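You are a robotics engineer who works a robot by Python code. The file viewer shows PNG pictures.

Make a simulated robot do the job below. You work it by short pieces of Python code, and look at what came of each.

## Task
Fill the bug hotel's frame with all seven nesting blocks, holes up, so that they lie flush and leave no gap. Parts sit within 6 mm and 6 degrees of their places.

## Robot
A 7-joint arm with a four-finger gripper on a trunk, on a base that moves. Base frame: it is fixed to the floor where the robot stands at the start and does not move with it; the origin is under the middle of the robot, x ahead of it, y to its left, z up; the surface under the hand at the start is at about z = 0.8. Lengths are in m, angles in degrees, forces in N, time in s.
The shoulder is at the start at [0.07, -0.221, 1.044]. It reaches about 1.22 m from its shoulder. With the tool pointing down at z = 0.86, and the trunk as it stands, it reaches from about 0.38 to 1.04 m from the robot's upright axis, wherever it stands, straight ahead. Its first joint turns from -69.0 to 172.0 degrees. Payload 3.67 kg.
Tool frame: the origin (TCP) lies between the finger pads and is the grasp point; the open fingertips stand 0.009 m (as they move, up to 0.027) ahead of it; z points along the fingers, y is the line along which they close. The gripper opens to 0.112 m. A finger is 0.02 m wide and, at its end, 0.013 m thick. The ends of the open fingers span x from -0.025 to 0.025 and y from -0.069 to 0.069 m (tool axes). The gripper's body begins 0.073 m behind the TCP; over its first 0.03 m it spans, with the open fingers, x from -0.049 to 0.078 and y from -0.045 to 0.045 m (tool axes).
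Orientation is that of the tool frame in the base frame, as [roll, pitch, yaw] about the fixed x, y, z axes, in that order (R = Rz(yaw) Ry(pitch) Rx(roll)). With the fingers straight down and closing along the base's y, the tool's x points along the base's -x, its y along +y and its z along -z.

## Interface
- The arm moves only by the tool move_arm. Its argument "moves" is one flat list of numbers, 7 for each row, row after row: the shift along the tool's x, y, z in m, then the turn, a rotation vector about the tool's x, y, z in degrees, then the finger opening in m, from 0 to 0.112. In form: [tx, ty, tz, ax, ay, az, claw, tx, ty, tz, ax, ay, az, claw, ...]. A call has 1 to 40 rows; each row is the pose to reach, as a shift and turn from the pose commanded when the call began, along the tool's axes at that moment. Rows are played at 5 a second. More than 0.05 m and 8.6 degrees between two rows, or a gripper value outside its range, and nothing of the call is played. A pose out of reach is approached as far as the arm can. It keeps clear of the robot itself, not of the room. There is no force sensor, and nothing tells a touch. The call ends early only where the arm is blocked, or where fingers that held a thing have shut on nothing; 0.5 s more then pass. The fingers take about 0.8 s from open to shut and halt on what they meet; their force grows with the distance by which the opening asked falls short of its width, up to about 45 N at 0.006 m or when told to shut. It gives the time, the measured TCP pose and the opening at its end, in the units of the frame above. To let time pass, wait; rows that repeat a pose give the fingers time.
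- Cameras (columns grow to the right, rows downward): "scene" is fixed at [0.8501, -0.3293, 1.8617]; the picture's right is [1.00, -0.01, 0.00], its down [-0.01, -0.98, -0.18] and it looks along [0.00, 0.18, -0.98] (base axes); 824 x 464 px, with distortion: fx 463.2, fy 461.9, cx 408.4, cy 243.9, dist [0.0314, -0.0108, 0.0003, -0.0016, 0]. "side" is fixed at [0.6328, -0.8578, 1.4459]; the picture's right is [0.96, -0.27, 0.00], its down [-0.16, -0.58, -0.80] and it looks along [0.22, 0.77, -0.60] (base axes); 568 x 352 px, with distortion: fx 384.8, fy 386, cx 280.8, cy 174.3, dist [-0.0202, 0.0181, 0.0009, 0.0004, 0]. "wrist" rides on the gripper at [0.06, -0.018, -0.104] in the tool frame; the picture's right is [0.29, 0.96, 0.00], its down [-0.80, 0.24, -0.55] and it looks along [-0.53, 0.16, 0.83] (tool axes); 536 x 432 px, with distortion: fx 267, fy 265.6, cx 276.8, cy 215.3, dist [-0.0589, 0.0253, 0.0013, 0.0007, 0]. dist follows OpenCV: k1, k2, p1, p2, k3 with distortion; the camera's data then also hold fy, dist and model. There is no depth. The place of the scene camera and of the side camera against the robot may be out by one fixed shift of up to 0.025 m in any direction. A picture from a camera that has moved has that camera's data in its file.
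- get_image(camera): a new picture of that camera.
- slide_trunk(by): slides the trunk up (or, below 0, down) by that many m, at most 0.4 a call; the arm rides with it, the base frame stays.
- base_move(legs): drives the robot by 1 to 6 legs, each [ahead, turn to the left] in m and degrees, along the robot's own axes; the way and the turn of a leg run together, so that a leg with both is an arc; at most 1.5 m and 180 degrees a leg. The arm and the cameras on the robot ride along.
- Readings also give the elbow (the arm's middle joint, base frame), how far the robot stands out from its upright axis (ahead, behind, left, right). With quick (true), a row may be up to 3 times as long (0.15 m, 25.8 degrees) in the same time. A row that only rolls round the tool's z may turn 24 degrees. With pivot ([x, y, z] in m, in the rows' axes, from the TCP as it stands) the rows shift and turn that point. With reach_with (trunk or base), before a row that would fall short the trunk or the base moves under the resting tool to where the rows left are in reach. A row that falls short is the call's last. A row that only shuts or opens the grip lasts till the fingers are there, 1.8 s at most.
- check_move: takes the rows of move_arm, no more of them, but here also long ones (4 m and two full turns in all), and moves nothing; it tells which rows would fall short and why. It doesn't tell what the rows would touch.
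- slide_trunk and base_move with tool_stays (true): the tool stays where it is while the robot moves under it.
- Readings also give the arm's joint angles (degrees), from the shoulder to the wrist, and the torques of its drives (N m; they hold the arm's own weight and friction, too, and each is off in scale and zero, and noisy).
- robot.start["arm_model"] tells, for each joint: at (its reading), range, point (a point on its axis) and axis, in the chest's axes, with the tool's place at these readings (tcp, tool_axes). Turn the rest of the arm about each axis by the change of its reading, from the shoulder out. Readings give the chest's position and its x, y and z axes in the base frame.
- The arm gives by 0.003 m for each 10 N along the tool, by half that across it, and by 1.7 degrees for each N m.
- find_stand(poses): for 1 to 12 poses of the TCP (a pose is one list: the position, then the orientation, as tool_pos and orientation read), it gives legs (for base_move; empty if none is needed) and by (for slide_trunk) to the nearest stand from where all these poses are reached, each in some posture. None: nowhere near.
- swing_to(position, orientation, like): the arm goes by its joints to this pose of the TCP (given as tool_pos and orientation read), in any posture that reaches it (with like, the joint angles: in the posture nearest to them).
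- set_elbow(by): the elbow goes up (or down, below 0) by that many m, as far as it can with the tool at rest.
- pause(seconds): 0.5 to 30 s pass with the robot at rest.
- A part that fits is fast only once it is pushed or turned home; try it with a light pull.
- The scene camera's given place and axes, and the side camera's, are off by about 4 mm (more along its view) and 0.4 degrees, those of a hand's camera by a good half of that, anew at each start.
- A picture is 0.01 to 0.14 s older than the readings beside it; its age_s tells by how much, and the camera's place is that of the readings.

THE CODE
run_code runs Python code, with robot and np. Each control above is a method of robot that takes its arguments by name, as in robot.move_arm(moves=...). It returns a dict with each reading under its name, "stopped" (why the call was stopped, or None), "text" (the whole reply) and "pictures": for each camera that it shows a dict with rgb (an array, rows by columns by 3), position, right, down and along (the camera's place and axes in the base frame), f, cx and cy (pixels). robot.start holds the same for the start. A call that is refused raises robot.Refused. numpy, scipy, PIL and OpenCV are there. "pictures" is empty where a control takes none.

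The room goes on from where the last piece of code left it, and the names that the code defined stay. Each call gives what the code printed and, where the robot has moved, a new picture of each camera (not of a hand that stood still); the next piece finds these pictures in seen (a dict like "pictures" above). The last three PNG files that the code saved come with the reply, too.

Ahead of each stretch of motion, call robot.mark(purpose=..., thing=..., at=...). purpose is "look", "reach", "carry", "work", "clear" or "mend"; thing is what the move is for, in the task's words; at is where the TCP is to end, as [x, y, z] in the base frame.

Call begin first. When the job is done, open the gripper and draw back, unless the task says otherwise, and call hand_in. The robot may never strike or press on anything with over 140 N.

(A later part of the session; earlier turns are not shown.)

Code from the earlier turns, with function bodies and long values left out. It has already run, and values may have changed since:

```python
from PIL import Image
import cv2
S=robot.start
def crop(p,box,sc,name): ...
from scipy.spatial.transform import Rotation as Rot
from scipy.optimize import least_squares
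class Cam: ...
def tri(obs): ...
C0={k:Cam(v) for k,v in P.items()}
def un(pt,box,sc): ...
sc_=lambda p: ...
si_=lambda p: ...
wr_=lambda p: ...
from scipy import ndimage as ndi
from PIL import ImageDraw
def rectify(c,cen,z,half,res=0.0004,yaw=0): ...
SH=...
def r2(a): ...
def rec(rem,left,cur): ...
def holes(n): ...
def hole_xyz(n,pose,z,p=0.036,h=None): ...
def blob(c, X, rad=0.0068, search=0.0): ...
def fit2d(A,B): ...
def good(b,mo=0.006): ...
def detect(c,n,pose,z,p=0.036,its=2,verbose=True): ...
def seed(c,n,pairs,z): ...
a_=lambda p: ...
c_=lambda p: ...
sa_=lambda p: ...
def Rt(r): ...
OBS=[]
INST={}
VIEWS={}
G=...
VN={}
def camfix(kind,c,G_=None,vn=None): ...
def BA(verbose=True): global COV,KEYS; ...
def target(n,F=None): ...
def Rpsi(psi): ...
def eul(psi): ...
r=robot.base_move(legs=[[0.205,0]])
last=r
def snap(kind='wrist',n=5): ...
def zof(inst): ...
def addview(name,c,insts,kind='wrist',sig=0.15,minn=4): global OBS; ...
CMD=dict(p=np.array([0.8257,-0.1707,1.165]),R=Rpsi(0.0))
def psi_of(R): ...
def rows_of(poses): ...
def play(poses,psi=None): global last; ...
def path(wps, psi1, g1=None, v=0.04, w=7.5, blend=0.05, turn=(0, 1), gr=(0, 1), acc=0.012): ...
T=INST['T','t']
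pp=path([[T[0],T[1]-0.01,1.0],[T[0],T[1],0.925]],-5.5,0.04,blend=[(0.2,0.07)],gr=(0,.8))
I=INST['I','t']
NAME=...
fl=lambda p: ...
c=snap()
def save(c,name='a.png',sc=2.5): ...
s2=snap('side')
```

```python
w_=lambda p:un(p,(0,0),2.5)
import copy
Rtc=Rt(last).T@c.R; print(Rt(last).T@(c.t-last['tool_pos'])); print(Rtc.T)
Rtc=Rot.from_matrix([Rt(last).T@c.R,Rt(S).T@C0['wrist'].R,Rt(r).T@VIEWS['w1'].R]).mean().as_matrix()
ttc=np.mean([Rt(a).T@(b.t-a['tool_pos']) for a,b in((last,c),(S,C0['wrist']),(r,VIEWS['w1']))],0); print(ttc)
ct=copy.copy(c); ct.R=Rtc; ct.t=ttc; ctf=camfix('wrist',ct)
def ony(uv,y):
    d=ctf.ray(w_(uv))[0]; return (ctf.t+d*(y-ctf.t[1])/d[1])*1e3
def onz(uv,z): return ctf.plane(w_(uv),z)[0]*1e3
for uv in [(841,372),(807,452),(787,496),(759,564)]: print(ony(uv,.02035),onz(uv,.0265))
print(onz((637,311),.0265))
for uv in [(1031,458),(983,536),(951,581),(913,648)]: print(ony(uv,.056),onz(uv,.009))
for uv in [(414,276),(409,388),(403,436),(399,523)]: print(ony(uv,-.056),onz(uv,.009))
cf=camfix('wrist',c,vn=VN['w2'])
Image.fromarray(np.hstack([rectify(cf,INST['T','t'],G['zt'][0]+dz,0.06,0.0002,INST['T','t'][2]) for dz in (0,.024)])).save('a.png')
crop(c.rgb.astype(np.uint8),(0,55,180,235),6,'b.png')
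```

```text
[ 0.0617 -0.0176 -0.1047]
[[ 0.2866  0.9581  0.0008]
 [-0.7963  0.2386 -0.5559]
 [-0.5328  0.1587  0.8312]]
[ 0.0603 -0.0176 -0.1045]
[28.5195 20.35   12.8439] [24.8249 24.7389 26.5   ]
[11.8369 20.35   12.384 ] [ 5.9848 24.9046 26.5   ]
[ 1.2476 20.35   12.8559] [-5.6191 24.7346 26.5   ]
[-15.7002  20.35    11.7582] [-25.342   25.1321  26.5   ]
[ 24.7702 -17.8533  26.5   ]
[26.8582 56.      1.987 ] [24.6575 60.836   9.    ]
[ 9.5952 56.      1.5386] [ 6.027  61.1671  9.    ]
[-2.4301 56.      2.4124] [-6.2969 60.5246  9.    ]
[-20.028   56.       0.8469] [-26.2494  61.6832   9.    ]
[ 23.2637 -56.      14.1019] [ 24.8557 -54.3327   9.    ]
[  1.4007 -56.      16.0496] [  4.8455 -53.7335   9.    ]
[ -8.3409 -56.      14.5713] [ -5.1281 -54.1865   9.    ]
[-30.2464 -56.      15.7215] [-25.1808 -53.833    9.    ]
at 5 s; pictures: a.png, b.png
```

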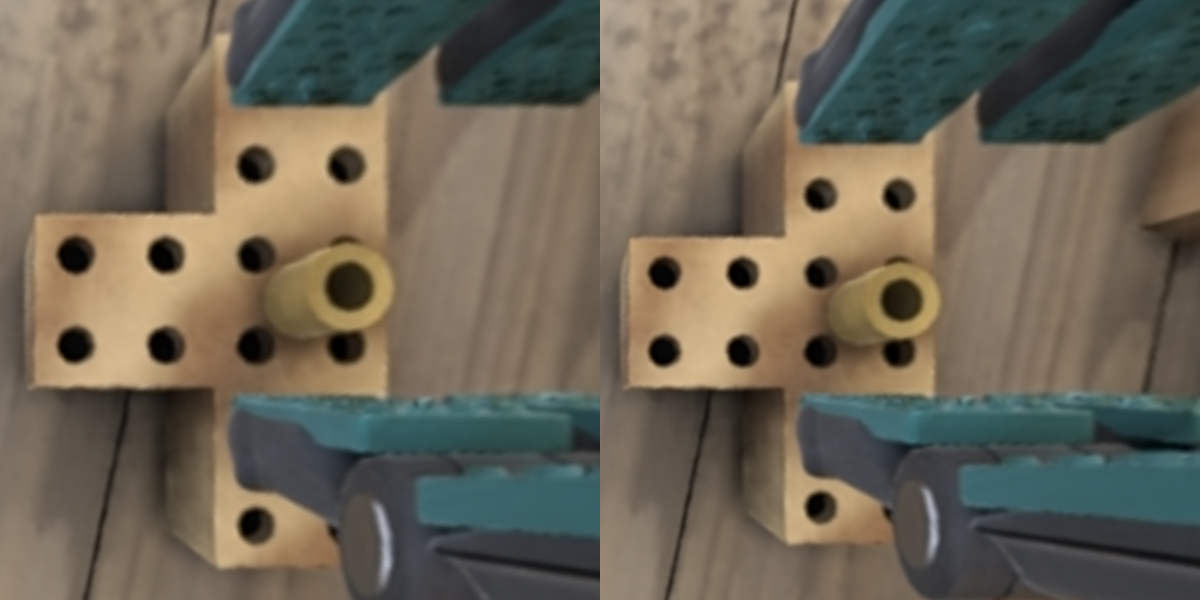

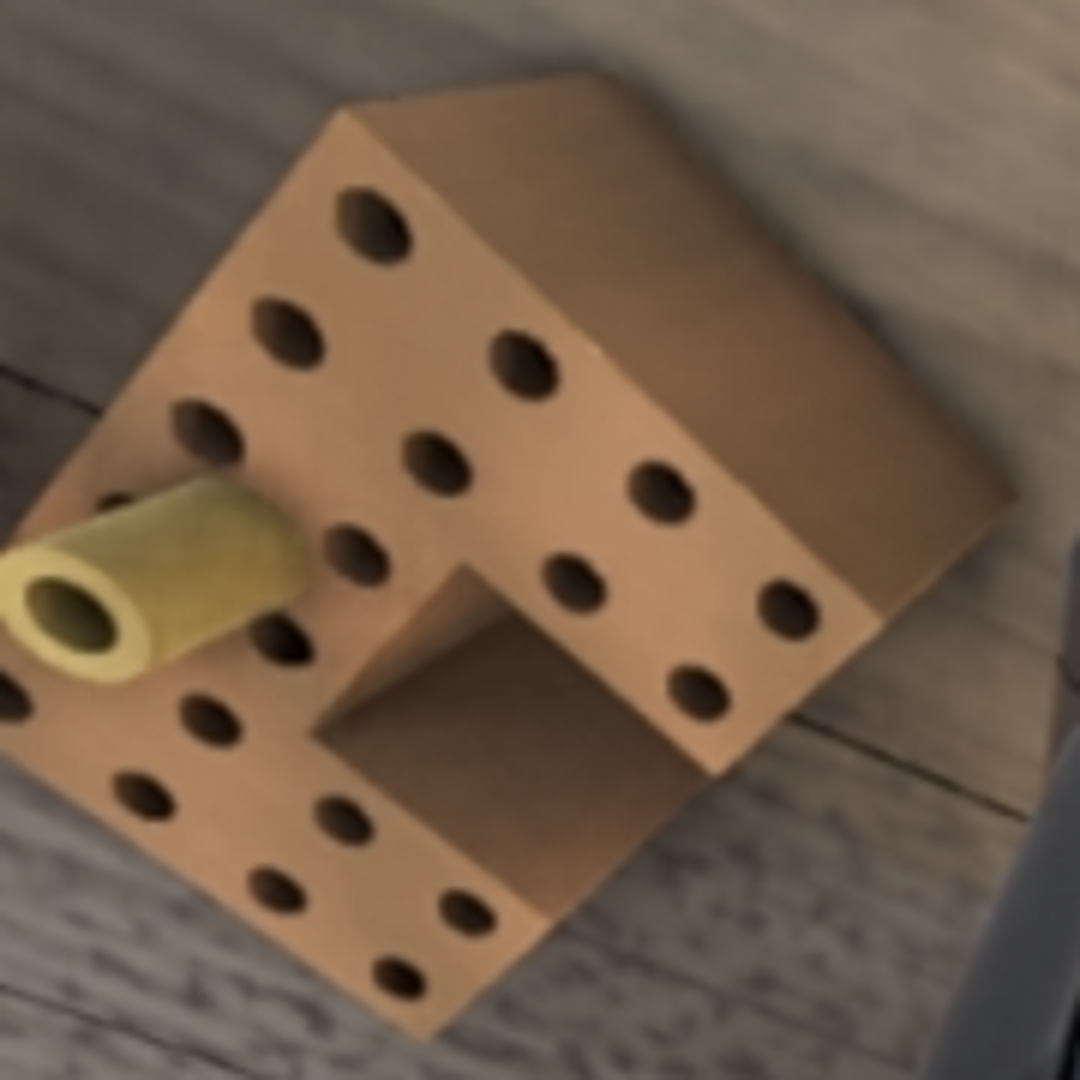

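```python
import inspect
TTC=ctf.t+np.array([-.0007,-.0032,.0018]); print(TTC)
TNOM=np.array([0.060,-0.0178,-0.1043])
WPRI=TTC-TNOM
def BA(verbose=True,only=None):
    for o in OBS:
        if o['kind']=='wrist' and o['view'] not in VN: VN[o['view']]=np.zeros(6)
    used={o['inst'] for o in OBS}
    keys=[(G,k) for k in G]+[(INST,k) for k in INST if k in used]+[(VN,k) for k in VN]
    x0=np.concatenate([d[k] for d,k in keys]); sl=np.cumsum([0]+[len(d[k]) for d,k in keys])
    def put(x):
        for i,(d,k) in enumerate(keys): d[k]=x[sl[i]:sl[i+1]].copy()
    rd=np.radians
    def f(x,det=False):
        put(x); r=[];cc={};hh={}
        for o in OBS:
            if o['view'] not in cc: cc[o['view']]=camfix(o['kind'],VIEWS[o['view']],G,VN.get(o['view']))
            i=o['inst']
            if i not in hh: hh[i]=hole_xyz(i[0],INST[i],zof(i),G['p'][0])
            r.append(((cc[o['view']].proj(hh[i][o['idx']])-o['uv'])/o['sig']).ravel())
        if det: return r
        r+= [G['shift']/0.012,G['scene']/[.003,.003,.005,rd(.3),rd(.3),rd(.3)],G['side']/[.003,.003,.005,rd(.3),rd(.3),rd(.3)],(Rtc@G['wrist'][:3]-WPRI)/[.0007,.0004,.0012],G['wrist'][3:]/rd(.2),(G['p']-.036)/.0001,(G['zp']-G['zf'])/.002]
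        r+= [v/[.0005,.0005,.0005,rd(.07),rd(.07),rd(.07)] for v in VN.values()]
        return np.concatenate(r)
    o=least_squares(f,x0,x_scale='jac',loss='soft_l1',f_scale=2,max_nfev=12); rr=f(o.x,True)
    sd=np.sqrt(np.diag(np.linalg.inv(o.jac.T@o.jac)))
    if verbose:
        for i,(d,k) in enumerate(keys):
            if only is None or k in only: print(k,d[k],'+-',sd[sl[i]:sl[i+1]])
        print([(a['view'],a['inst'][0],round(float(np.sqrt((r**2).mean())*a['sig']),2)) for a,r in list(zip(OBS,rr))[-8:]])
BA()
T=INST['T','t']; print('CMD',CMD['p'],'T',T)
cf=camfix('wrist',c,vn=VN['w2']); RTC=Rtc@Rot.from_rotvec(G['wrist'][3:]).as_matrix()
def tool_from_cam(cf):
    R=cf.R@(Rtc@Rot.from_rotvec(G['wrist'][3:]).as_matrix()).T
    return cf.t-R@(TNOM+Rtc@G['wrist'][:3]),R
p,R=tool_from_cam(cf); print(p,Rot.from_matrix(R@CMD['R'].T).as_rotvec(degrees=True))
```

```text
[ 0.0595 -0.0205 -0.1025]
shift [ 0.0125 -0.0099  0.    ] +- [0.0026 0.0027 0.0032]
scene [ 0.0011  0.0009  0.0015  0.0016  0.0003 -0.0092] +- [0.0024 0.0024 0.0031 0.0012 0.0016 0.0016]
side [-0.0005 -0.0006 -0.0008  0.0013 -0.0008 -0.0016] +- [0.0023 0.0024 0.0031 0.0008 0.0014 0.0014]
wrist [-0.0027 -0.0013  0.0013  0.002  -0.0008 -0.0003] +- [0.0004 0.0009 0.0011 0.001  0.0011 0.0015]
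zt [0.8487] +- [0.0013]
zf [0.859] +- [0.0013]
zp [0.859] +- [0.0024]
p [0.036] +- [0.]
('T', 't') [ 0.8679  0.164  -5.3058] +- [0.0009 0.0006 0.1082]
('L', 't') [  1.0123   0.1479 -20.8557] +- [0.0009 0.0007 0.1317]
('I', 't') [ 1.1441  0.1589 -6.7494] +- [0.001  0.0009 0.2263]
('S', 't') [ 1.0897  0.0564 40.9671] +- [0.0009 0.0008 0.1483]
('U', 't') [  0.8964  -0.0013 -41.883 ] +- [0.0008 0.0006 0.0971]
('V', 't') [  1.0115  -0.3733 -24.5048] +- [0.001  0.0008 0.1962]
('Z', 't') [ 0.8496 -0.4665 -8.4671] +- [0.001  0.0008 0.0967]
('F', 't') [  0.7739  -0.1806 -17.3168] +- [0.0008 0.0006 0.1065]
wrist0 [-0.0002 -0.      0.0001  0.0001  0.0001  0.0001] +- [0.0004 0.0004 0.0004 0.001  0.001  0.0008]
w1 [-0.      0.0003  0.     -0.0004 -0.0006 -0.0006] +- [0.0004 0.0004 0.0003 0.0008 0.0009 0.0008]
w2 [ 0.0002 -0.0002 -0.0001  0.0001  0.0007  0.0005] +- [0.0005 0.0004 0.0004 0.0009 0.0009 0.0008]
[('w1', 'F', 0.09), ('w1', 'Z', 0.08), ('w1', 'U', 0.08), ('w1', 'T', 0.07), ('w1', 'S', 0.09), ('w2', 'T', 0.07), ('w2', 'U', 0.07), ('w2', 'L', 0.07)]
CMD [0.8678 0.1658 0.925 ] T [ 0.8679  0.164  -5.3058]
[0.866  0.1666 0.9259] [-0.2776 -0.0378  0.3303]
at 5 s; pictures: none, as the robot has not moved
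```

```python
def grasp(n,p_est,dz=0.030,g=0.0,off=(0,0)):
    tgt=np.r_[INST[n,'t'][:2],G['zt'][0]+dz]-CMD['R']@np.r_[off,0]; q=CMD['p']+tgt-p_est
    print('shift',(tgt-p_est)*1e3)
    robot.mark(purpose='reach',thing=NAME[n],at=fl(q))
    pp=path([q+[0,0,0.026],q],CMD['psi'],0.03,v=0.02,blend=0.012,gr=(.3,1),acc=0.008)
    pp.append((q,pp[-1][1],g))
    return play(pp)
grasp('T',p)
c=snap(); save(c)
addview('w3',c,[(n,'t') for n in 'UL'])
d=detect(camfix('wrist',c),'T',INST['T','t'],G['zt'][0])
```

```text
shift [  1.8892  -2.5586 -47.1981]
stopped None pos [0.8685, 0.1637, 0.8791] err mm [-1.1802  0.4411  1.2981] rot err [-0.1991  0.019   0.1   ] gap 0.0139
 q [121.2, 6.8, 59.8, 98.3, 120.5, 63.5, -98.8] tau [48.41, 9.01, 16.4, -8.12, 0.37, 0.46, 0.05] chest [0.204, 0.0002, 1.0439]
U 7 / 20 [  0.8991  -0.0017 -41.8232] pitch 36.30 res 0.04 r 3.72
T 4 / 16 [ 0.8703  0.1646 -5.4146] pitch 36.35 res 0.06 r 3.72
at 7 s; pictures: scene, wrist, side, a.png
```

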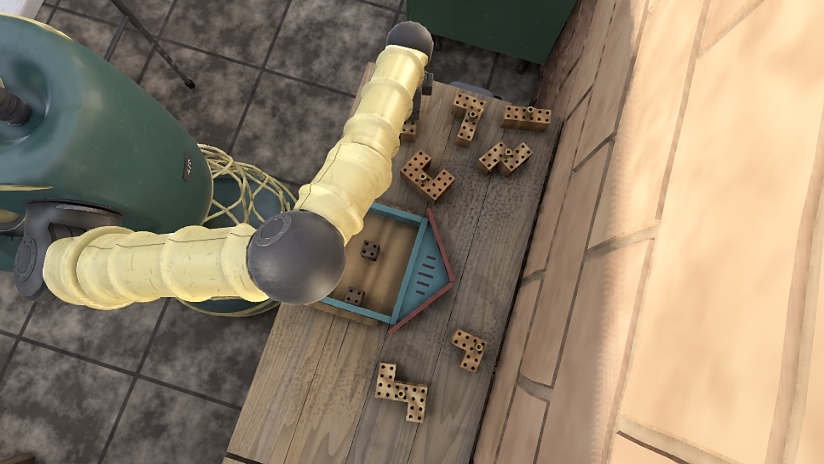

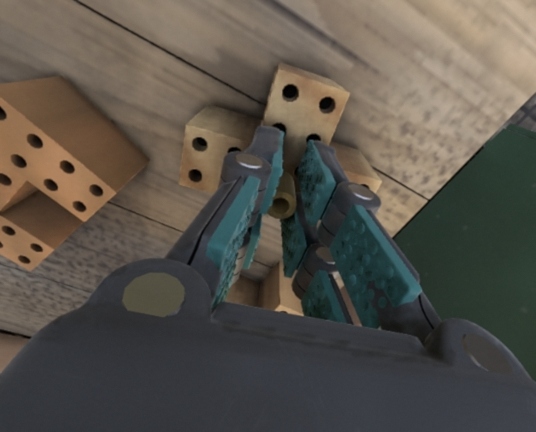

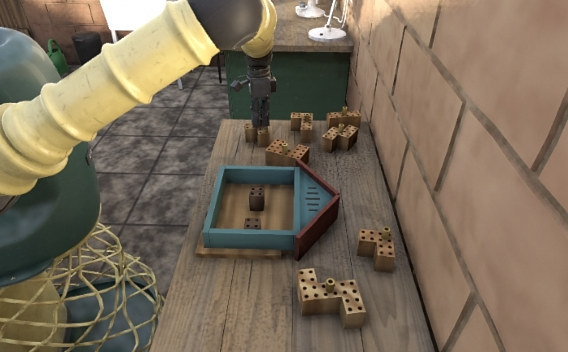

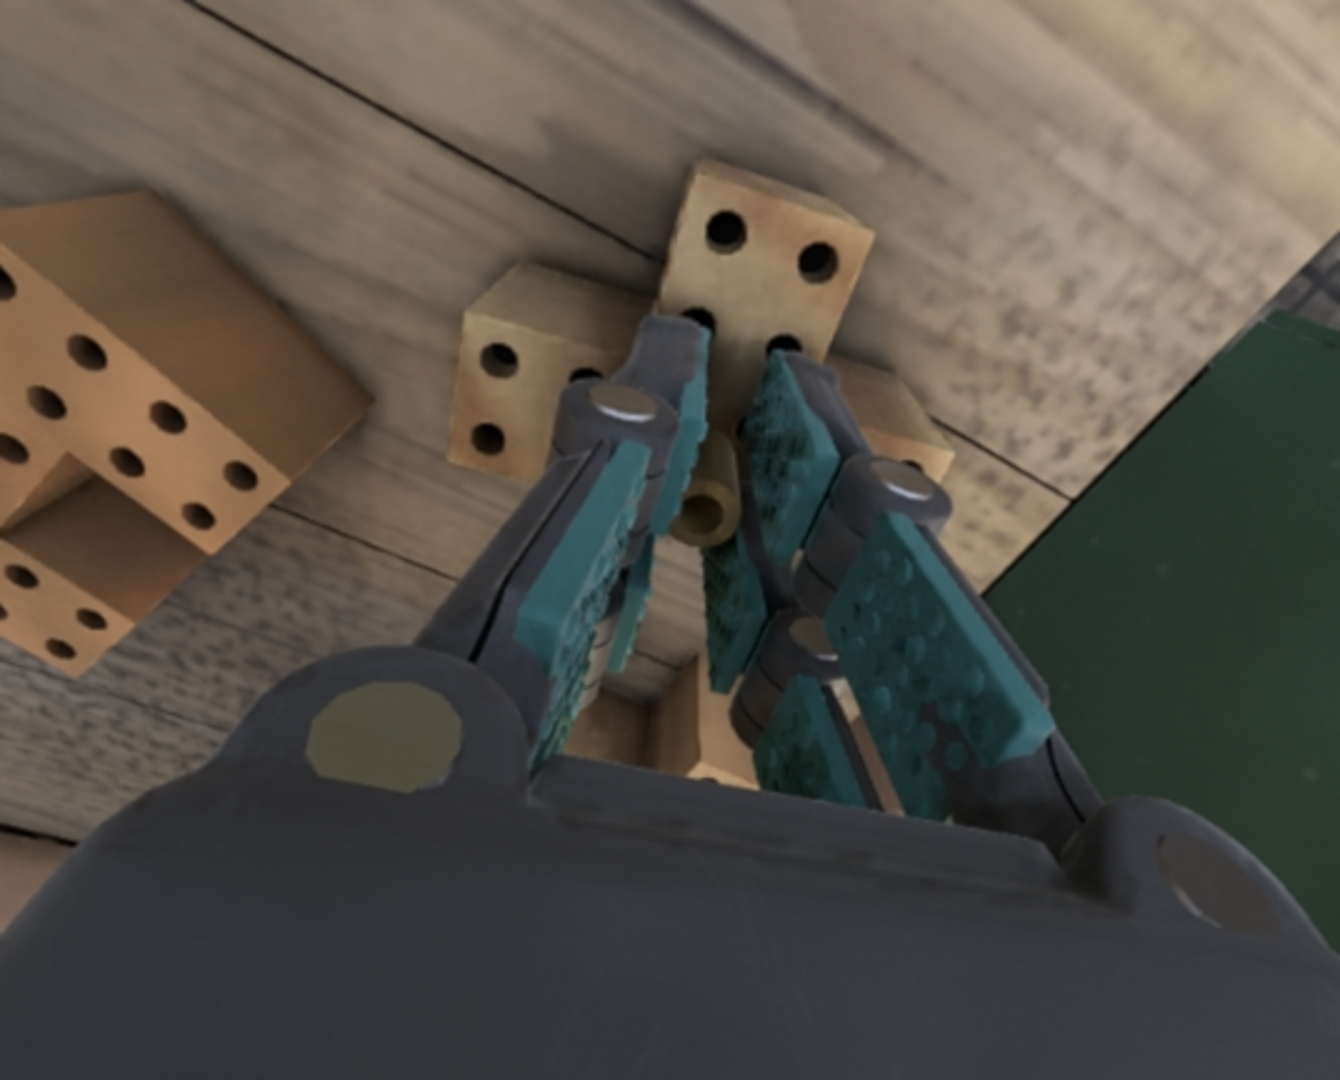

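```python
def polymask(polys,shape=(432,536),dil=2):
    m=np.zeros(shape,np.uint8)
    for q in polys: cv2.fillPoly(m,[np.round(np.array(q)*8).astype(np.int32)],1,shift=3)
    return ndi.binary_dilation(m,iterations=dil) if dil else m>0
GM=polymask([[w_(p) for p in q] for q in (
[(640,318),(655,310),(700,318),(714,330),(710,430),(685,500),(665,535),(655,545),(650,610),(625,672),(605,690),(560,755),(400,660),(480,560),(545,470),(553,415),(560,385),(590,376),(620,374)],
[(772,347),(800,350),(838,372),(842,400),(870,452),(920,468),(950,500),(945,545),(1050,700),(1100,820),(760,790),(728,710),(712,695),(700,548),(735,530),(738,430),(750,400)],
[(0,920),(100,825),(205,768),(270,680),(370,644),(460,660),(520,715),(530,770),(560,753),(1040,833),(1060,860),(1110,798),(1170,795),(1260,850),(1340,950),(1340,1080),(0,1080)])])
def outline(n,ins=0.00075,p=0.036):
    cs=[tuple(map(float,c)) for c in SH[n]]; has=lambda q:tuple(map(float,q)) in cs; E=[]
    for c_ in cs:
        c_=np.array(c_)
        for d in np.array([(1,0),(0,1),(-1,0),(0,-1)]):
            if has(c_+d): continue
            t=np.array([-d[1],d[0]]); ends=[]
            for s in(-1,1):
                e=-ins if not has(c_+s*t) else (ins if has(c_+s*t+d) else 0)
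                ends.append(c_*p+d*(p/2-ins)+s*t*(p/2+e))
            E.append((ends[0],ends[1],d))
    return E
def samples(n,z=0,edges=True,hr=None,step=0.003):
    X=[];N=[];K=[]
    hr=hr or (0.0033 if n=='F' else 0.0037)
    if edges:
        for a,b,d in outline(n):
            m=int(np.linalg.norm(b-a)/step)
            for t in (np.arange(m)+.5)/m: X.append([*(a+t*(b-a)),z]);N.append([*d,0]);K.append(0)
    for h in holes(n)*0.036:
        for a in np.arange(12)*np.pi/6:
            d=np.array([np.cos(a),np.sin(a)]);X.append([*(h+hr*d),z]);N.append([*d,0]);K.append(2 if n=='F' else 1)
    return np.array(X),np.array(N,float),np.array(K)
def edge_meas(c,X,N,mask,rng=3.0,K=None):
    uv=c.proj(X); Tn=np.cross(N,[0,0,1.]); tv=c.proj(X+Tn*1e-4)-uv; tv/=np.linalg.norm(tv,axis=1)[:,None]
    nv=np.c_[-tv[:,1],tv[:,0]]; nv*=np.sign(((c.proj(X+N*1e-4)-uv)*nv).sum(1))[:,None]
    H,W=c.rgb.shape[:2]; Y=(X-c.t)@c.R
    ok=(uv[:,0]>5)&(uv[:,0]<W-6)&(uv[:,1]>5)&(uv[:,1]<H-6)&(Y[:,2]>0.02)
    if mask is not None: ok&=~mask[np.clip(uv[:,1].round().astype(int),0,H-1),np.clip(uv[:,0].round().astype(int),0,W-1)]
    s=np.arange(-rng-.5,rng+.51,.25); Q=uv[:,None]+nv[:,None]*s[None,:,None]
    if not hasattr(c,'_sp') or c._id!=id(c.rgb): c._sp=[ndi.spline_filter(ndi.gaussian_filter(c.rgb[...,k].astype(float),.5)) for k in range(3)]; c._id=id(c.rgb)
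    V=np.stack([ndi.map_coordinates(c._sp[k],[Q[...,1],Q[...,0]],prefilter=False,mode='nearest') for k in range(3)],-1)
    dV=V[:,4:]-V[:,:-4]; g=np.linalg.norm(dV,axis=2); s=s[2:-2]
    if K is not None:
        hh=(K==1)|(K==2); g[hh]*=(dV[hh].sum(2)>0)
    k=g.argmax(1); ok&=(k>0)&(k<len(s)-1); k=np.clip(k,1,len(s)-2); i=np.arange(len(k))
    a,b,d=g[i,k-1],g[i,k],g[i,k+1]; off=s[k]+.25*.5*(a-d)/(a-2*b+d-1e-9); ok&=b>9
    return uv+nv*off[:,None],nv,ok,b
def fit_pose(c,model,R0,t0,mask,sig_t=.005,sig_r=(3,3,5),rngs=(5,3,2,1.5),show=None):
    X,N,K=model; x=np.zeros(6+6)
    def pose(x): return Rot.from_rotvec(x[3:6]).as_matrix()@R0,t0+x[:3]
    def world(x): R,t=pose(x); return (X+N*x[6+K][:,None])@R.T+t,N@R.T
    for rng in rngs:
        q,nv,ok,b=edge_meas(c,*world(x),mask,rng,K); w=np.clip(b/30,.3,1)[ok]
        def f(x): return np.r_[((c.proj(world(x)[0][ok])-q[ok])*nv[ok]).sum(1)*w/0.25,x[:3]/sig_t,x[3:6]/np.radians(sig_r),x[6:]/.0002]
        o=least_squares(f,x,x_scale='jac',loss='cauchy',f_scale=max(1.5,rng-1)); x=o.x
    sd=np.sqrt(np.diag(np.linalg.inv(o.jac.T@o.jac+1e-9*np.eye(12))))
    if show is not None:
        d=ImageDraw.Draw(show); sc=show.width/c.rgb.shape[1]
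        for u,e in zip(c.proj(world(x)[0][ok]),o.fun): u=(u+.5)*sc-.5; d.ellipse([u[0]-1,u[1]-1,u[0]+1,u[1]+1],fill=(0,255,0) if abs(e)<2 else (255,0,0))
    return (*pose(x),dict(n=int(ok.sum()),med=round(float(np.median(np.abs(o.fun[:-12]))*.25),2),sd_mm=(sd[:3]*1e3).round(2),sd_deg=np.degrees(sd[3:6]).round(2),grow=(x[6:]*1e3).round(2)))
def Rz(a): return Rot.from_euler('z',a,degrees=True).as_matrix()
def big(c,sc=2.5): return Image.fromarray(np.clip(c.rgb,0,255).astype(np.uint8)).resize((int(c.rgb.shape[1]*sc),int(c.rgb.shape[0]*sc)),Image.BICUBIC)
def rv(R): return Rot.from_matrix(R).as_rotvec(degrees=True)
BA(only=['w3','zt',('F','t')])
cf=camfix('wrist',c,vn=VN['w3']); im=big(c)
T=INST['T','t']
Rb,tb,info=fit_pose(cf,samples('T'),Rz(T[2]),np.r_[T[:2],G['zt'][0]],GM,show=im); im.save('a.png')
print(tb,rv(Rb@Rz(T[2]).T),info)
p,R=tool_from_cam(cf); print('tool',p,(p-CMD['p'])*1e3,rv(R@CMD['R'].T))
HELD=dict(n='T',R=R.T@Rb,t=R.T@(tb-p)); print(HELD['t']*1e3,rv(Rpsi(0)@HELD['R']))
```

```text
zt [0.8487] +- [0.0013]
('F', 't') [  0.7739  -0.1805 -17.3165] +- [0.0008 0.0005 0.1047]
w3 [-0.0019 -0.0001 -0.0002  0.0001  0.0019 -0.0013] +- [0.0005 0.0004 0.0004 0.0011 0.0013 0.001 ]
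[('w1', 'Z', 0.07), ('w1', 'U', 0.08), ('w1', 'T', 0.07), ('w1', 'S', 0.09), ('w2', 'T', 0.07), ('w2', 'U', 0.07), ('w2', 'L', 0.08), ('w3', 'U', 0.13)]
[0.8678 0.1642 0.8493] [-0.2586  0.2954 -0.2588] {'n': 113, 'med': 0.13, 'sd_mm': array([0.05, 0.04, 0.13]), 'sd_deg': array([0.14, 0.32, 0.06]), 'grow': array([-0.03,  0.08,  0.  ,  0.  ,  0.  ,  0.  ])}
tool [0.8653 0.1648 0.8777] [-4.3408  1.5878 -0.1336] [-0.3018  0.1002  0.0471]
[-2.5325 -0.2304 28.3951] [ 0.0249  0.1992 -0.111 ]
at 7 s; pictures: a.png
```

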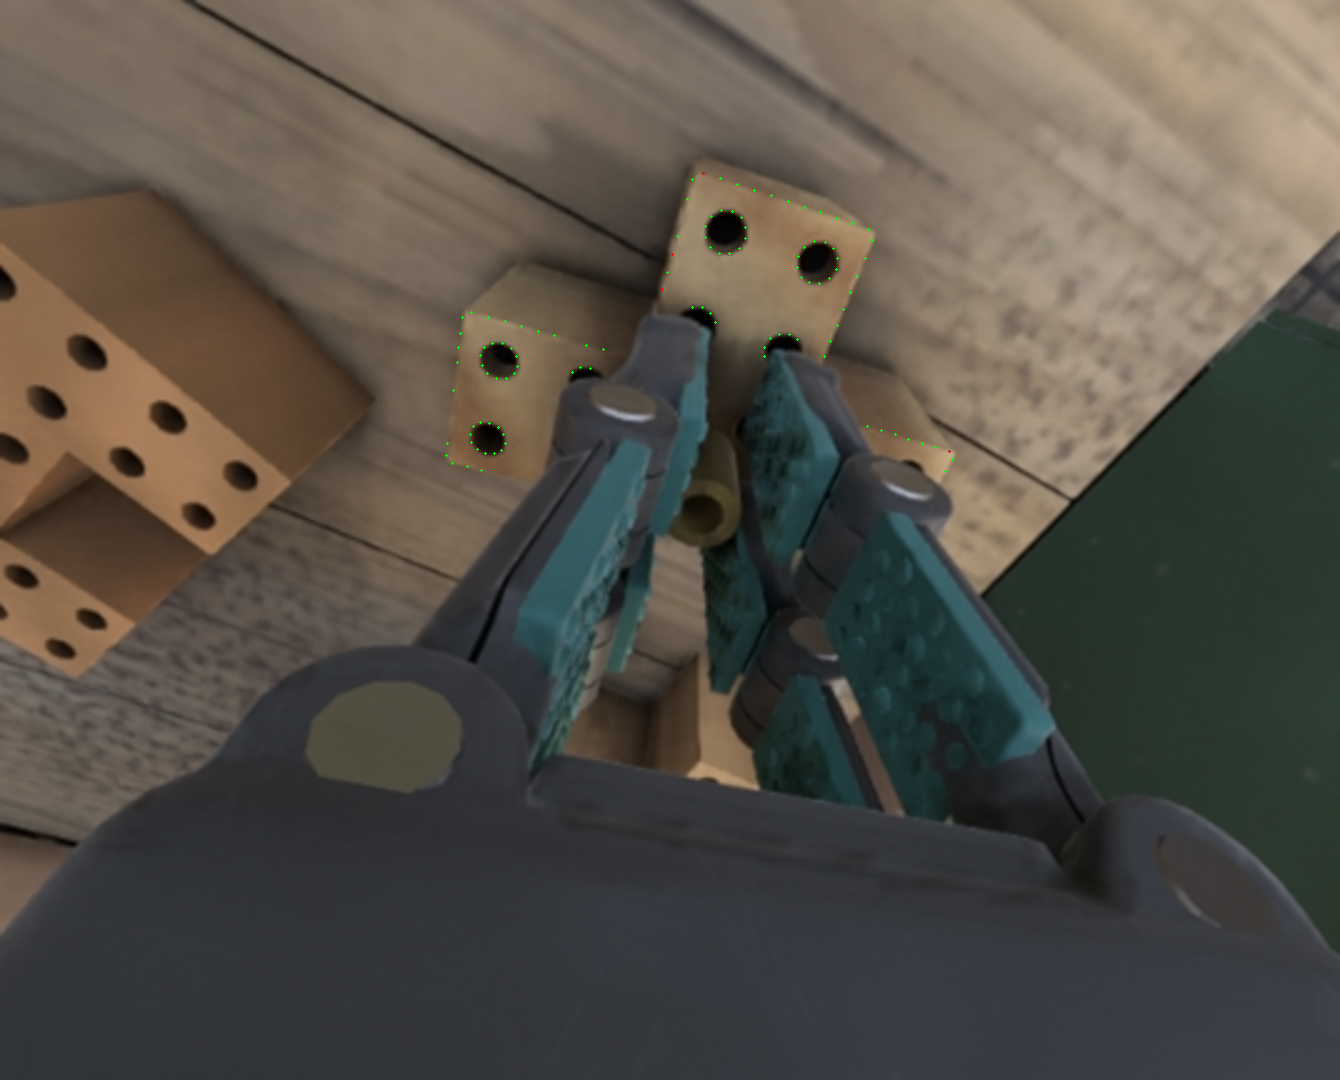

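```python
def world_model(insts):
    Xs=[];Ns=[];Ks=[]
    for i in insts:
        X,N,K=samples(i[0],edges=i[0]!='F'); q=INST[i]
        Xs.append(X@Rz(q[2]).T+np.r_[q[:2],zof(i)]);Ns.append(N@Rz(q[2]).T);Ks.append(K)
    return np.vstack(Xs),np.vstack(Ns),np.concatenate(Ks)
def locate(cf,model,mask,sig_t=.003,sig_r=(.5,.5,.5),show=None,rngs=(5,3,2,1.5)):
    X,N,K=model
    R,t,info=fit_pose(cf,(X-cf.t,N,K),np.eye(3),cf.t,mask,sig_t,sig_r,rngs=rngs,show=show)
    c2=copy.copy(cf); c2.R=R.T@cf.R; c2.t=cf.t+R.T@(cf.t-t); return c2,info
for v,ins,m in(('w2','TUL',None),('w2','U',None),('w3','TU',GM),('w3','U',GM),('w3','T',GM)):
    c0=camfix('wrist',VIEWS[v]); c2,info=locate(camfix('wrist',VIEWS[v],vn=VN[v]),world_model([(n,'t') for n in ins]),m,rngs=(2,1.5,1.5))
    p0,R0=tool_from_cam(c0); p,R=tool_from_cam(c2); print(v,ins,p0,rv(R0@CMD['R'].T),'->',p,rv(R@CMD['R'].T),info)
crop(c.rgb.astype(np.uint8),(220,110,360,290),7,'a.png')
```

```text
w2 TUL [0.8659 0.1668 0.926 ] [-0.286  -0.0761  0.3021] -> [0.8658 0.1666 0.9257] [-0.2537 -0.1328  0.3676] {'n': 777, 'med': 0.12, 'sd_mm': array([0.07, 0.07, 0.08]), 'sd_deg': array([0.02, 0.02, 0.01]), 'grow': array([-0.03, -0.03,  0.  ,  0.  ,  0.  ,  0.  ])}
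w2 U [0.8659 0.1668 0.926 ] [-0.286  -0.0761  0.3021] -> [0.8658 0.1664 0.9257] [-0.2234 -0.1326  0.3841] {'n': 329, 'med': 0.1, 'sd_mm': array([0.21, 0.22, 0.29]), 'sd_deg': array([0.07, 0.06, 0.03]), 'grow': array([-0.05, -0.  ,  0.  ,  0.  ,  0.  ,  0.  ])}
w3 TU [0.8674 0.165  0.8779] [-0.3093 -0.011   0.123 ] -> [0.8653 0.1645 0.8772] [-0.2302 -0.0519  0.1266] {'n': 300, 'med': 0.12, 'sd_mm': array([0.12, 0.14, 0.08]), 'sd_deg': array([0.05, 0.05, 0.02]), 'grow': array([0.02, 0.07, 0.  , 0.  , 0.  , 0.  ])}
w3 U [0.8674 0.165  0.8779] [-0.3093 -0.011   0.123 ] -> [0.8655 0.1643 0.8771] [-0.2257 -0.0775  0.0873] {'n': 187, 'med': 0.11, 'sd_mm': array([0.18, 0.22, 0.28]), 'sd_deg': array([0.09, 0.06, 0.04]), 'grow': array([0.01, 0.06, 0.  , 0.  , 0.  , 0.  ])}
w3 T [0.8674 0.165  0.8779] [-0.3093 -0.011   0.123 ] -> [0.8654 0.1645 0.877 ] [-0.0762 -0.1007  0.307 ] {'n': 113, 'med': 0.13, 'sd_mm': array([0.61, 0.34, 0.29]), 'sd_deg': array([0.14, 0.27, 0.06]), 'grow': array([-0.03,  0.08,  0.  ,  0.  ,  0.  ,  0.  ])}
at 7 s; pictures: a.png
```

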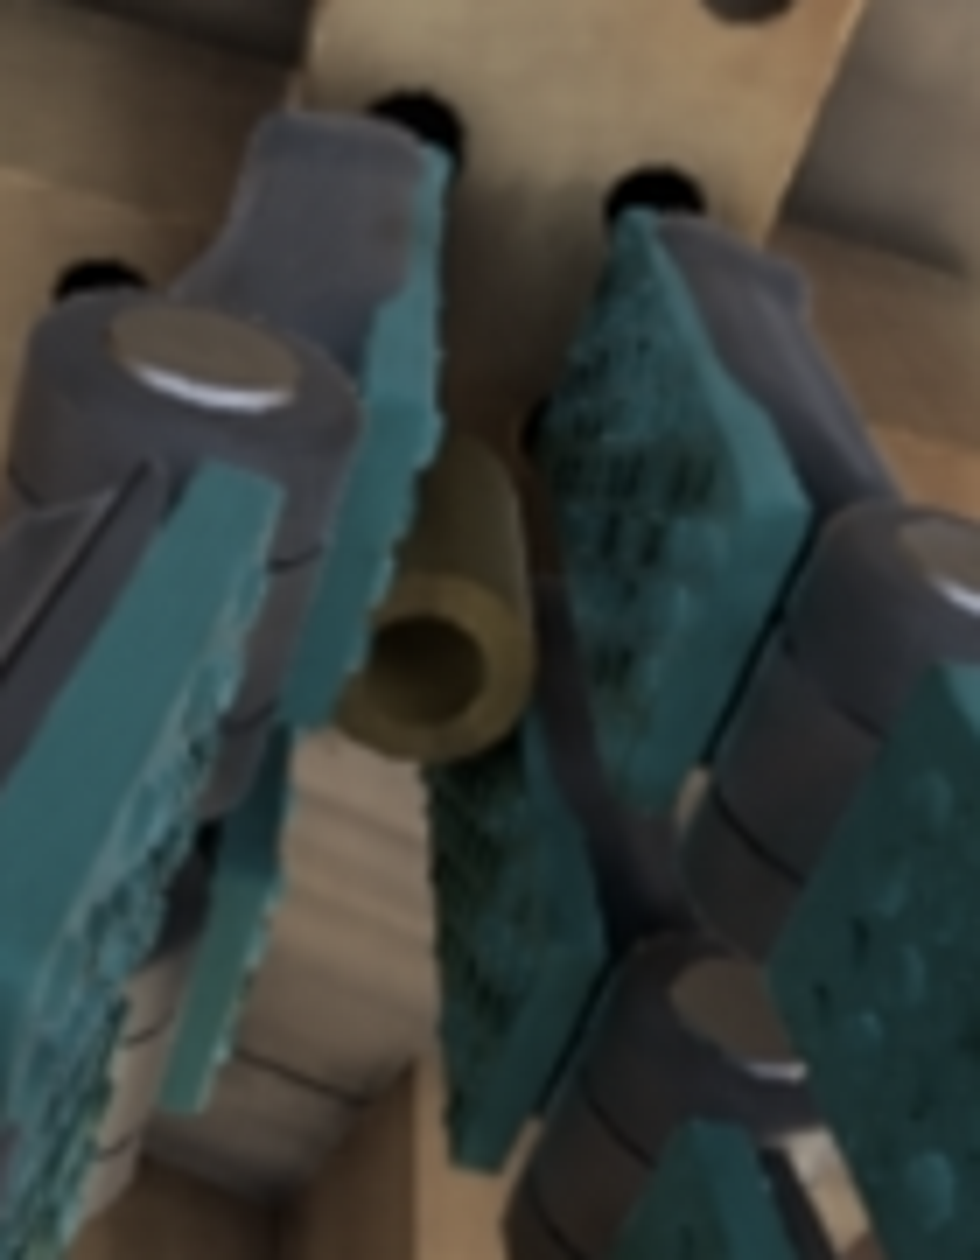

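```python
LOG=[]
def hand_goal(n,ztop,psi_near,off=(0,0)):
    # tool pose that puts the held block level at its place
    q=target(n); best=None
    for a in ((0,180) if n in 'ISZ' else (0,)):
        Rg=Rz(q[2]+a)@HELD['R'].T; ps=psi_of(Rg); ps=psi_near+(ps-psi_near+180)%360-180
        if best is None or abs(ps-psi_near)<abs(best[2]-psi_near): best=(np.r_[q[:2]+r2(INST['F','t'][2])@np.array(off),ztop]-Rg@HELD['t'],Rg,ps,a)
    HELD['flip']=best[3]
    return best[:3]
def tilt_path(pp,R_end,psi_end):
    # spread the small tilt between the present and the final orientation over the rows
    e0=Rot.from_matrix(CMD['R']@Rpsi(CMD['psi']).T).as_rotvec(); e1=Rot.from_matrix(R_end@Rpsi(psi_end).T).as_rotvec(); N=len(pp)
    return [(p,Rot.from_rotvec(e0+(e1-e0)*min(1,(i+1)/max(N-2,1))).as_matrix()@R,g) for i,(p,R,g) in enumerate(pp)]
HELD['R']=Rpsi(0).T@Rz(-0.1); HELD['t']=np.array([-.0025,-.0002,.0285])
BIAS=dict(p=np.array([-.002,.001,0.]),r=np.array([-.2,-.05,.2]))
def carry(n,psi_near,zc=0.995,hover=0.007):
    pg,Rg,ps=hand_goal(n,G['zf'][0]+0.05+hover,psi_near)
    pg=pg-BIAS['p']; Rg=Rot.from_rotvec(-BIAS['r'],degrees=True).as_matrix()@Rg
    a=CMD['p']; L=np.linalg.norm((pg-a)[:2])+zc-a[2]+zc-pg[2]-.04
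    pp=path([[a[0],a[1],zc],[pg[0],pg[1],zc],pg],ps,blend=[(0.04,0.05),(0.05,0.028)],turn=(0.08/L,1-0.025/L))
    pp=tilt_path(pp,Rg,ps)
    ck=robot.check_move(moves=rows_of(pp))['text']; print(len(pp),ck)
    if 'every row' not in ck: return
    robot.mark(purpose='carry',thing=NAME[n],at=fl(pg-[0,0,.05+hover]))
    return play(pp,ps)
carry('T',-17)
c=snap(); save(c)
```

```text
18 every row is in reach
stopped None pos [0.8356, -0.2175, 0.9441] err mm [-1.3494  1.7438 -0.3973] rot err [ 0.2115 -0.0739  0.0159] gap 0.0139
 q [135.1, 47.8, 49.0, 118.6, 113.9, 73.0, -106.0] tau [37.6, -10.93, 17.18, -7.44, 0.41, 0.42, 0.05] chest [0.2034, -0.0005, 1.0448]
at 12 s; pictures: scene, wrist, side, a.png
```

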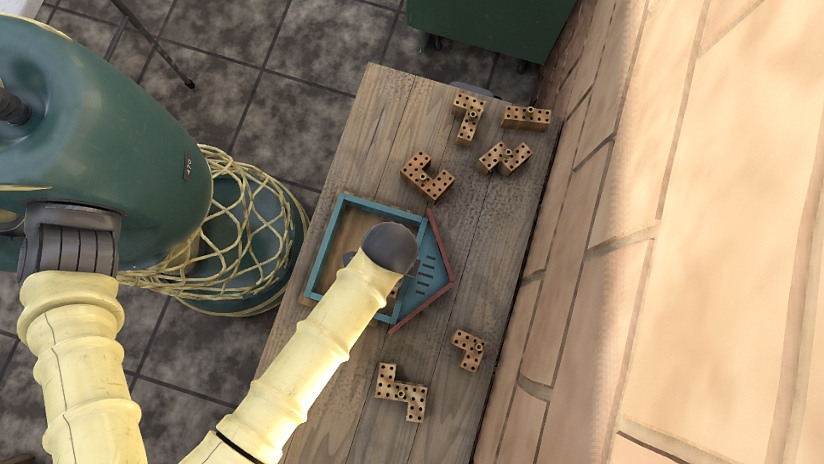

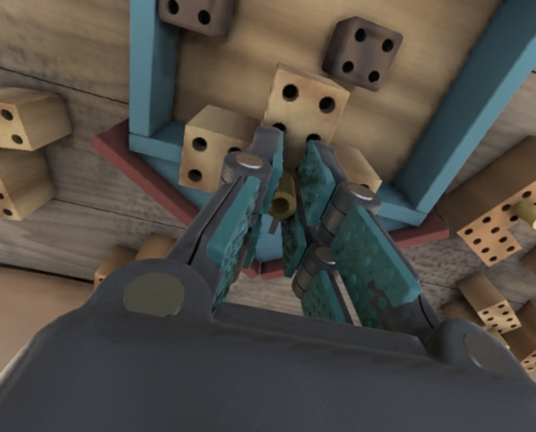

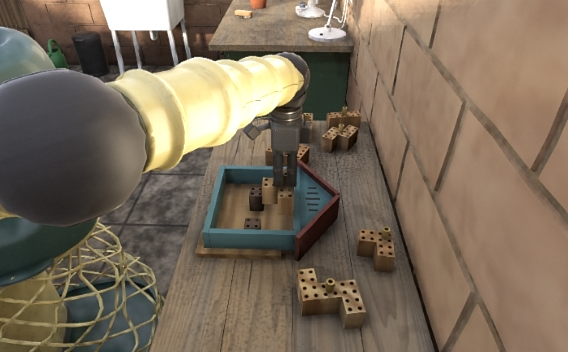

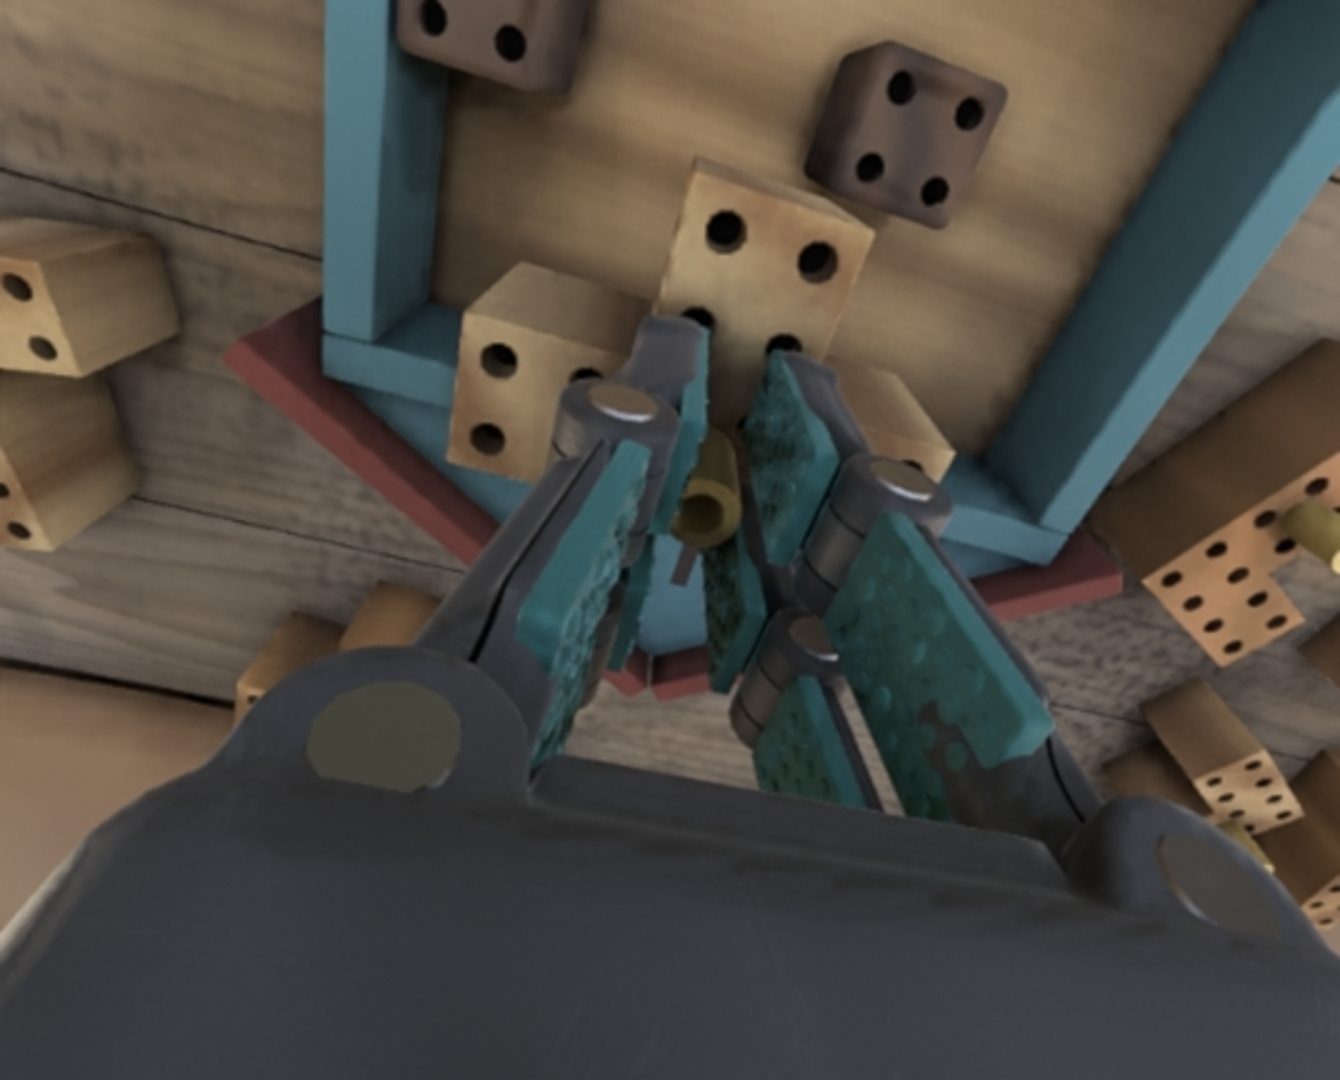

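```python
RIM=dict(i=0.0006,o=0.0136,z=0.0)
def frame_model():
    X=[];N=[];K=[]
    for k,e in((3,RIM['i']),(4,RIM['o'])):
        hx,hy=.09+e,.108+e
        for s in(-1,1):
            for y in np.arange(-hy+.003,hy-.002,.003):
                if not(k==4 and s==1): X.append([s*hx,y,RIM['z']]);N.append([s,0,0]);K.append(k)
            for x in np.arange(-hx+.003,hx-.002,.003): X.append([x,s*hy,RIM['z']]);N.append([0,s,0]);K.append(k)
    q=INST['F','t']; return np.array(X)@Rz(q[2]).T+np.r_[q[:2],G['zf'][0]],np.array(N,float)@Rz(q[2]).T,np.array(K)
def cat(*ms): return np.vstack([m[0] for m in ms]),np.vstack([m[1] for m in ms]),np.concatenate([m[2] for m in ms])
def prism_mask(cf,n,R,t,body=True):
    polys=[]
    if body:
        for c_ in SH[n]:
            X=np.array([((c_[0]+a)*.036,(c_[1]+b)*.036,z) for a in(-.5,.5) for b in(-.5,.5) for z in(0,-.05)])@R.T+t
            polys.append(X)
    polys.append(np.array([(.0075*np.cos(a),.0075*np.sin(a),z) for a in np.arange(12)*np.pi/6 for z in(0,.024)])@R.T+t)
    out=[]
    for X in polys:
        Y=(X-cf.t)@cf.R
        if (Y[:,2]>.02).all() and (np.abs(Y[:,:2]/Y[:,2:])<1.6).all(): out.append(cv2.convexHull(cf.proj(X).astype(np.float32))[:,0])
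    return polymask(out,cf.rgb.shape[:2])
ONTABLE=set('LISUVZ');PLACED=[]
def scene_mask(cf):
    m=np.zeros(cf.rgb.shape[:2],bool)
    for i in [(n,'t') for n in ONTABLE]+[(n,'p') for n in PLACED]: m|=prism_mask(cf,i[0],Rz(INST[i][2]),np.r_[INST[i][:2],zof(i)],False)
    return m
def in_frame(n,R,t,flip=0):
    q=target(n); RF=Rz(INST['F','t'][2]); e=RF.T@(t-np.r_[q[:2],G['zf'][0]]); er=RF.T@rv(R@Rz(q[2]+flip).T); return e,er
def measure_held(c,extra=(),upd=True):
    n=HELD['n']; cf=camfix('wrist',c); p,R=tool_from_cam(cf); im=big(c)
    Rb,tb,info=fit_pose(cf,samples(n),R@HELD['R'],p+R@HELD['t'],GM,sig_t=.002,sig_r=(.6,.6,2),rngs=(4,2,1.5),show=im)
    hR,ht=R.T@Rb,R.T@(tb-p); print('in hand',ht*1e3,'tilt',np.degrees(hR[:2,2]),'change',rv(hR@HELD['R'].T),info)
    if upd: HELD.update(R=hR,t=ht)
    m=GM|prism_mask(cf,n,Rb,tb)|scene_mask(cf)
    c2,info=locate(cf,cat(frame_model(),world_model([('F','t')]+[(k,'p') for k in PLACED]+[(k,'t') for k in extra])),m,show=im,sig_r=(.2,.2,.3))
    p2,R2=tool_from_cam(c2); print('tool',p2,'vs cmd',(p2-CMD['p'])*1e3,rv(R2@CMD['R'].T),'vs reading',(p2-p)*1e3,rv(R2@R.T),info)
    Rb,tb=R2@hR,p2+R2@ht; e,er=in_frame(n,Rb,tb,HELD['flip']); eb,_=in_frame(n,Rb,tb-Rb[:,2]*.05)
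    print('block top err mm',e*1e3,'bottom',eb*1e3,'rot',er); im.save('a.png')
    return dict(c=c2,p=p2,R=R2,Rb=Rb,tb=tb,e=e,er=er,eb=eb)
M=measure_held(c,upd=False)
M=measure_held(c,'UZ')
F=INST['F','t']
im=Image.fromarray(rectify(M['c'],F,G['zf'][0],(0.12,0.135),0.00022,F[2])); im.save('b.png')
```

```text
in hand [-2.4858 -0.2707 28.2892] tilt [-0.1311  0.0273] change [ 0.0273  0.1311 -0.0233] {'n': 113, 'med': 0.12, 'sd_mm': array([0.04, 0.03, 0.13]), 'sd_deg': array([0.13, 0.26, 0.05]), 'grow': array([-0.05,  0.07,  0.  ,  0.  ,  0.  ,  0.  ])}
tool [ 0.835  -0.2175  0.9439] vs cmd [-1.9014  1.747  -0.6053] [ 0.2135 -0.0039  0.1175] vs reading [ 1.4937 -0.5224  1.5694] [ 0.0984 -0.0219  0.0931] {'n': 219, 'med': 0.13, 'sd_mm': array([0.19, 0.14, 0.13]), 'sd_deg': array([0.04, 0.06, 0.02]), 'grow': array([-0.  ,  0.  ,  0.15, -0.13,  0.51,  0.  ])}
block top err mm [-0.2252  0.8563 56.5971] bottom [-0.4856  1.1649  6.5988] rot [ 0.3534  0.2986 -0.0587]
in hand [-2.4858 -0.2707 28.2892] tilt [-0.1311  0.0273] change [ 0.0273  0.1311 -0.0233] {'n': 113, 'med': 0.12, 'sd_mm': array([0.04, 0.03, 0.13]), 'sd_deg': array([0.13, 0.26, 0.05]), 'grow': array([-0.05,  0.07,  0.  ,  0.  ,  0.  ,  0.  ])}
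tool [ 0.835  -0.2172  0.9438] vs cmd [-1.9208  2.0099 -0.7452] [ 0.0934 -0.023   0.0466] vs reading [ 1.4742 -0.2595  1.4296] [-0.0217 -0.0409  0.0222] {'n': 469, 'med': 0.12, 'sd_mm': array([0.12, 0.06, 0.08]), 'sd_deg': array([0.01, 0.03, 0.01]), 'grow': array([ 0.07, -0.15,  0.13, -0.25,  0.35,  0.  ])}
block top err mm [-0.2956  1.0447 56.4598] bottom [-0.5086  1.2585  6.4607] rot [ 0.2447  0.2444 -0.1297]
at 12 s; pictures: a.png, b.png
```

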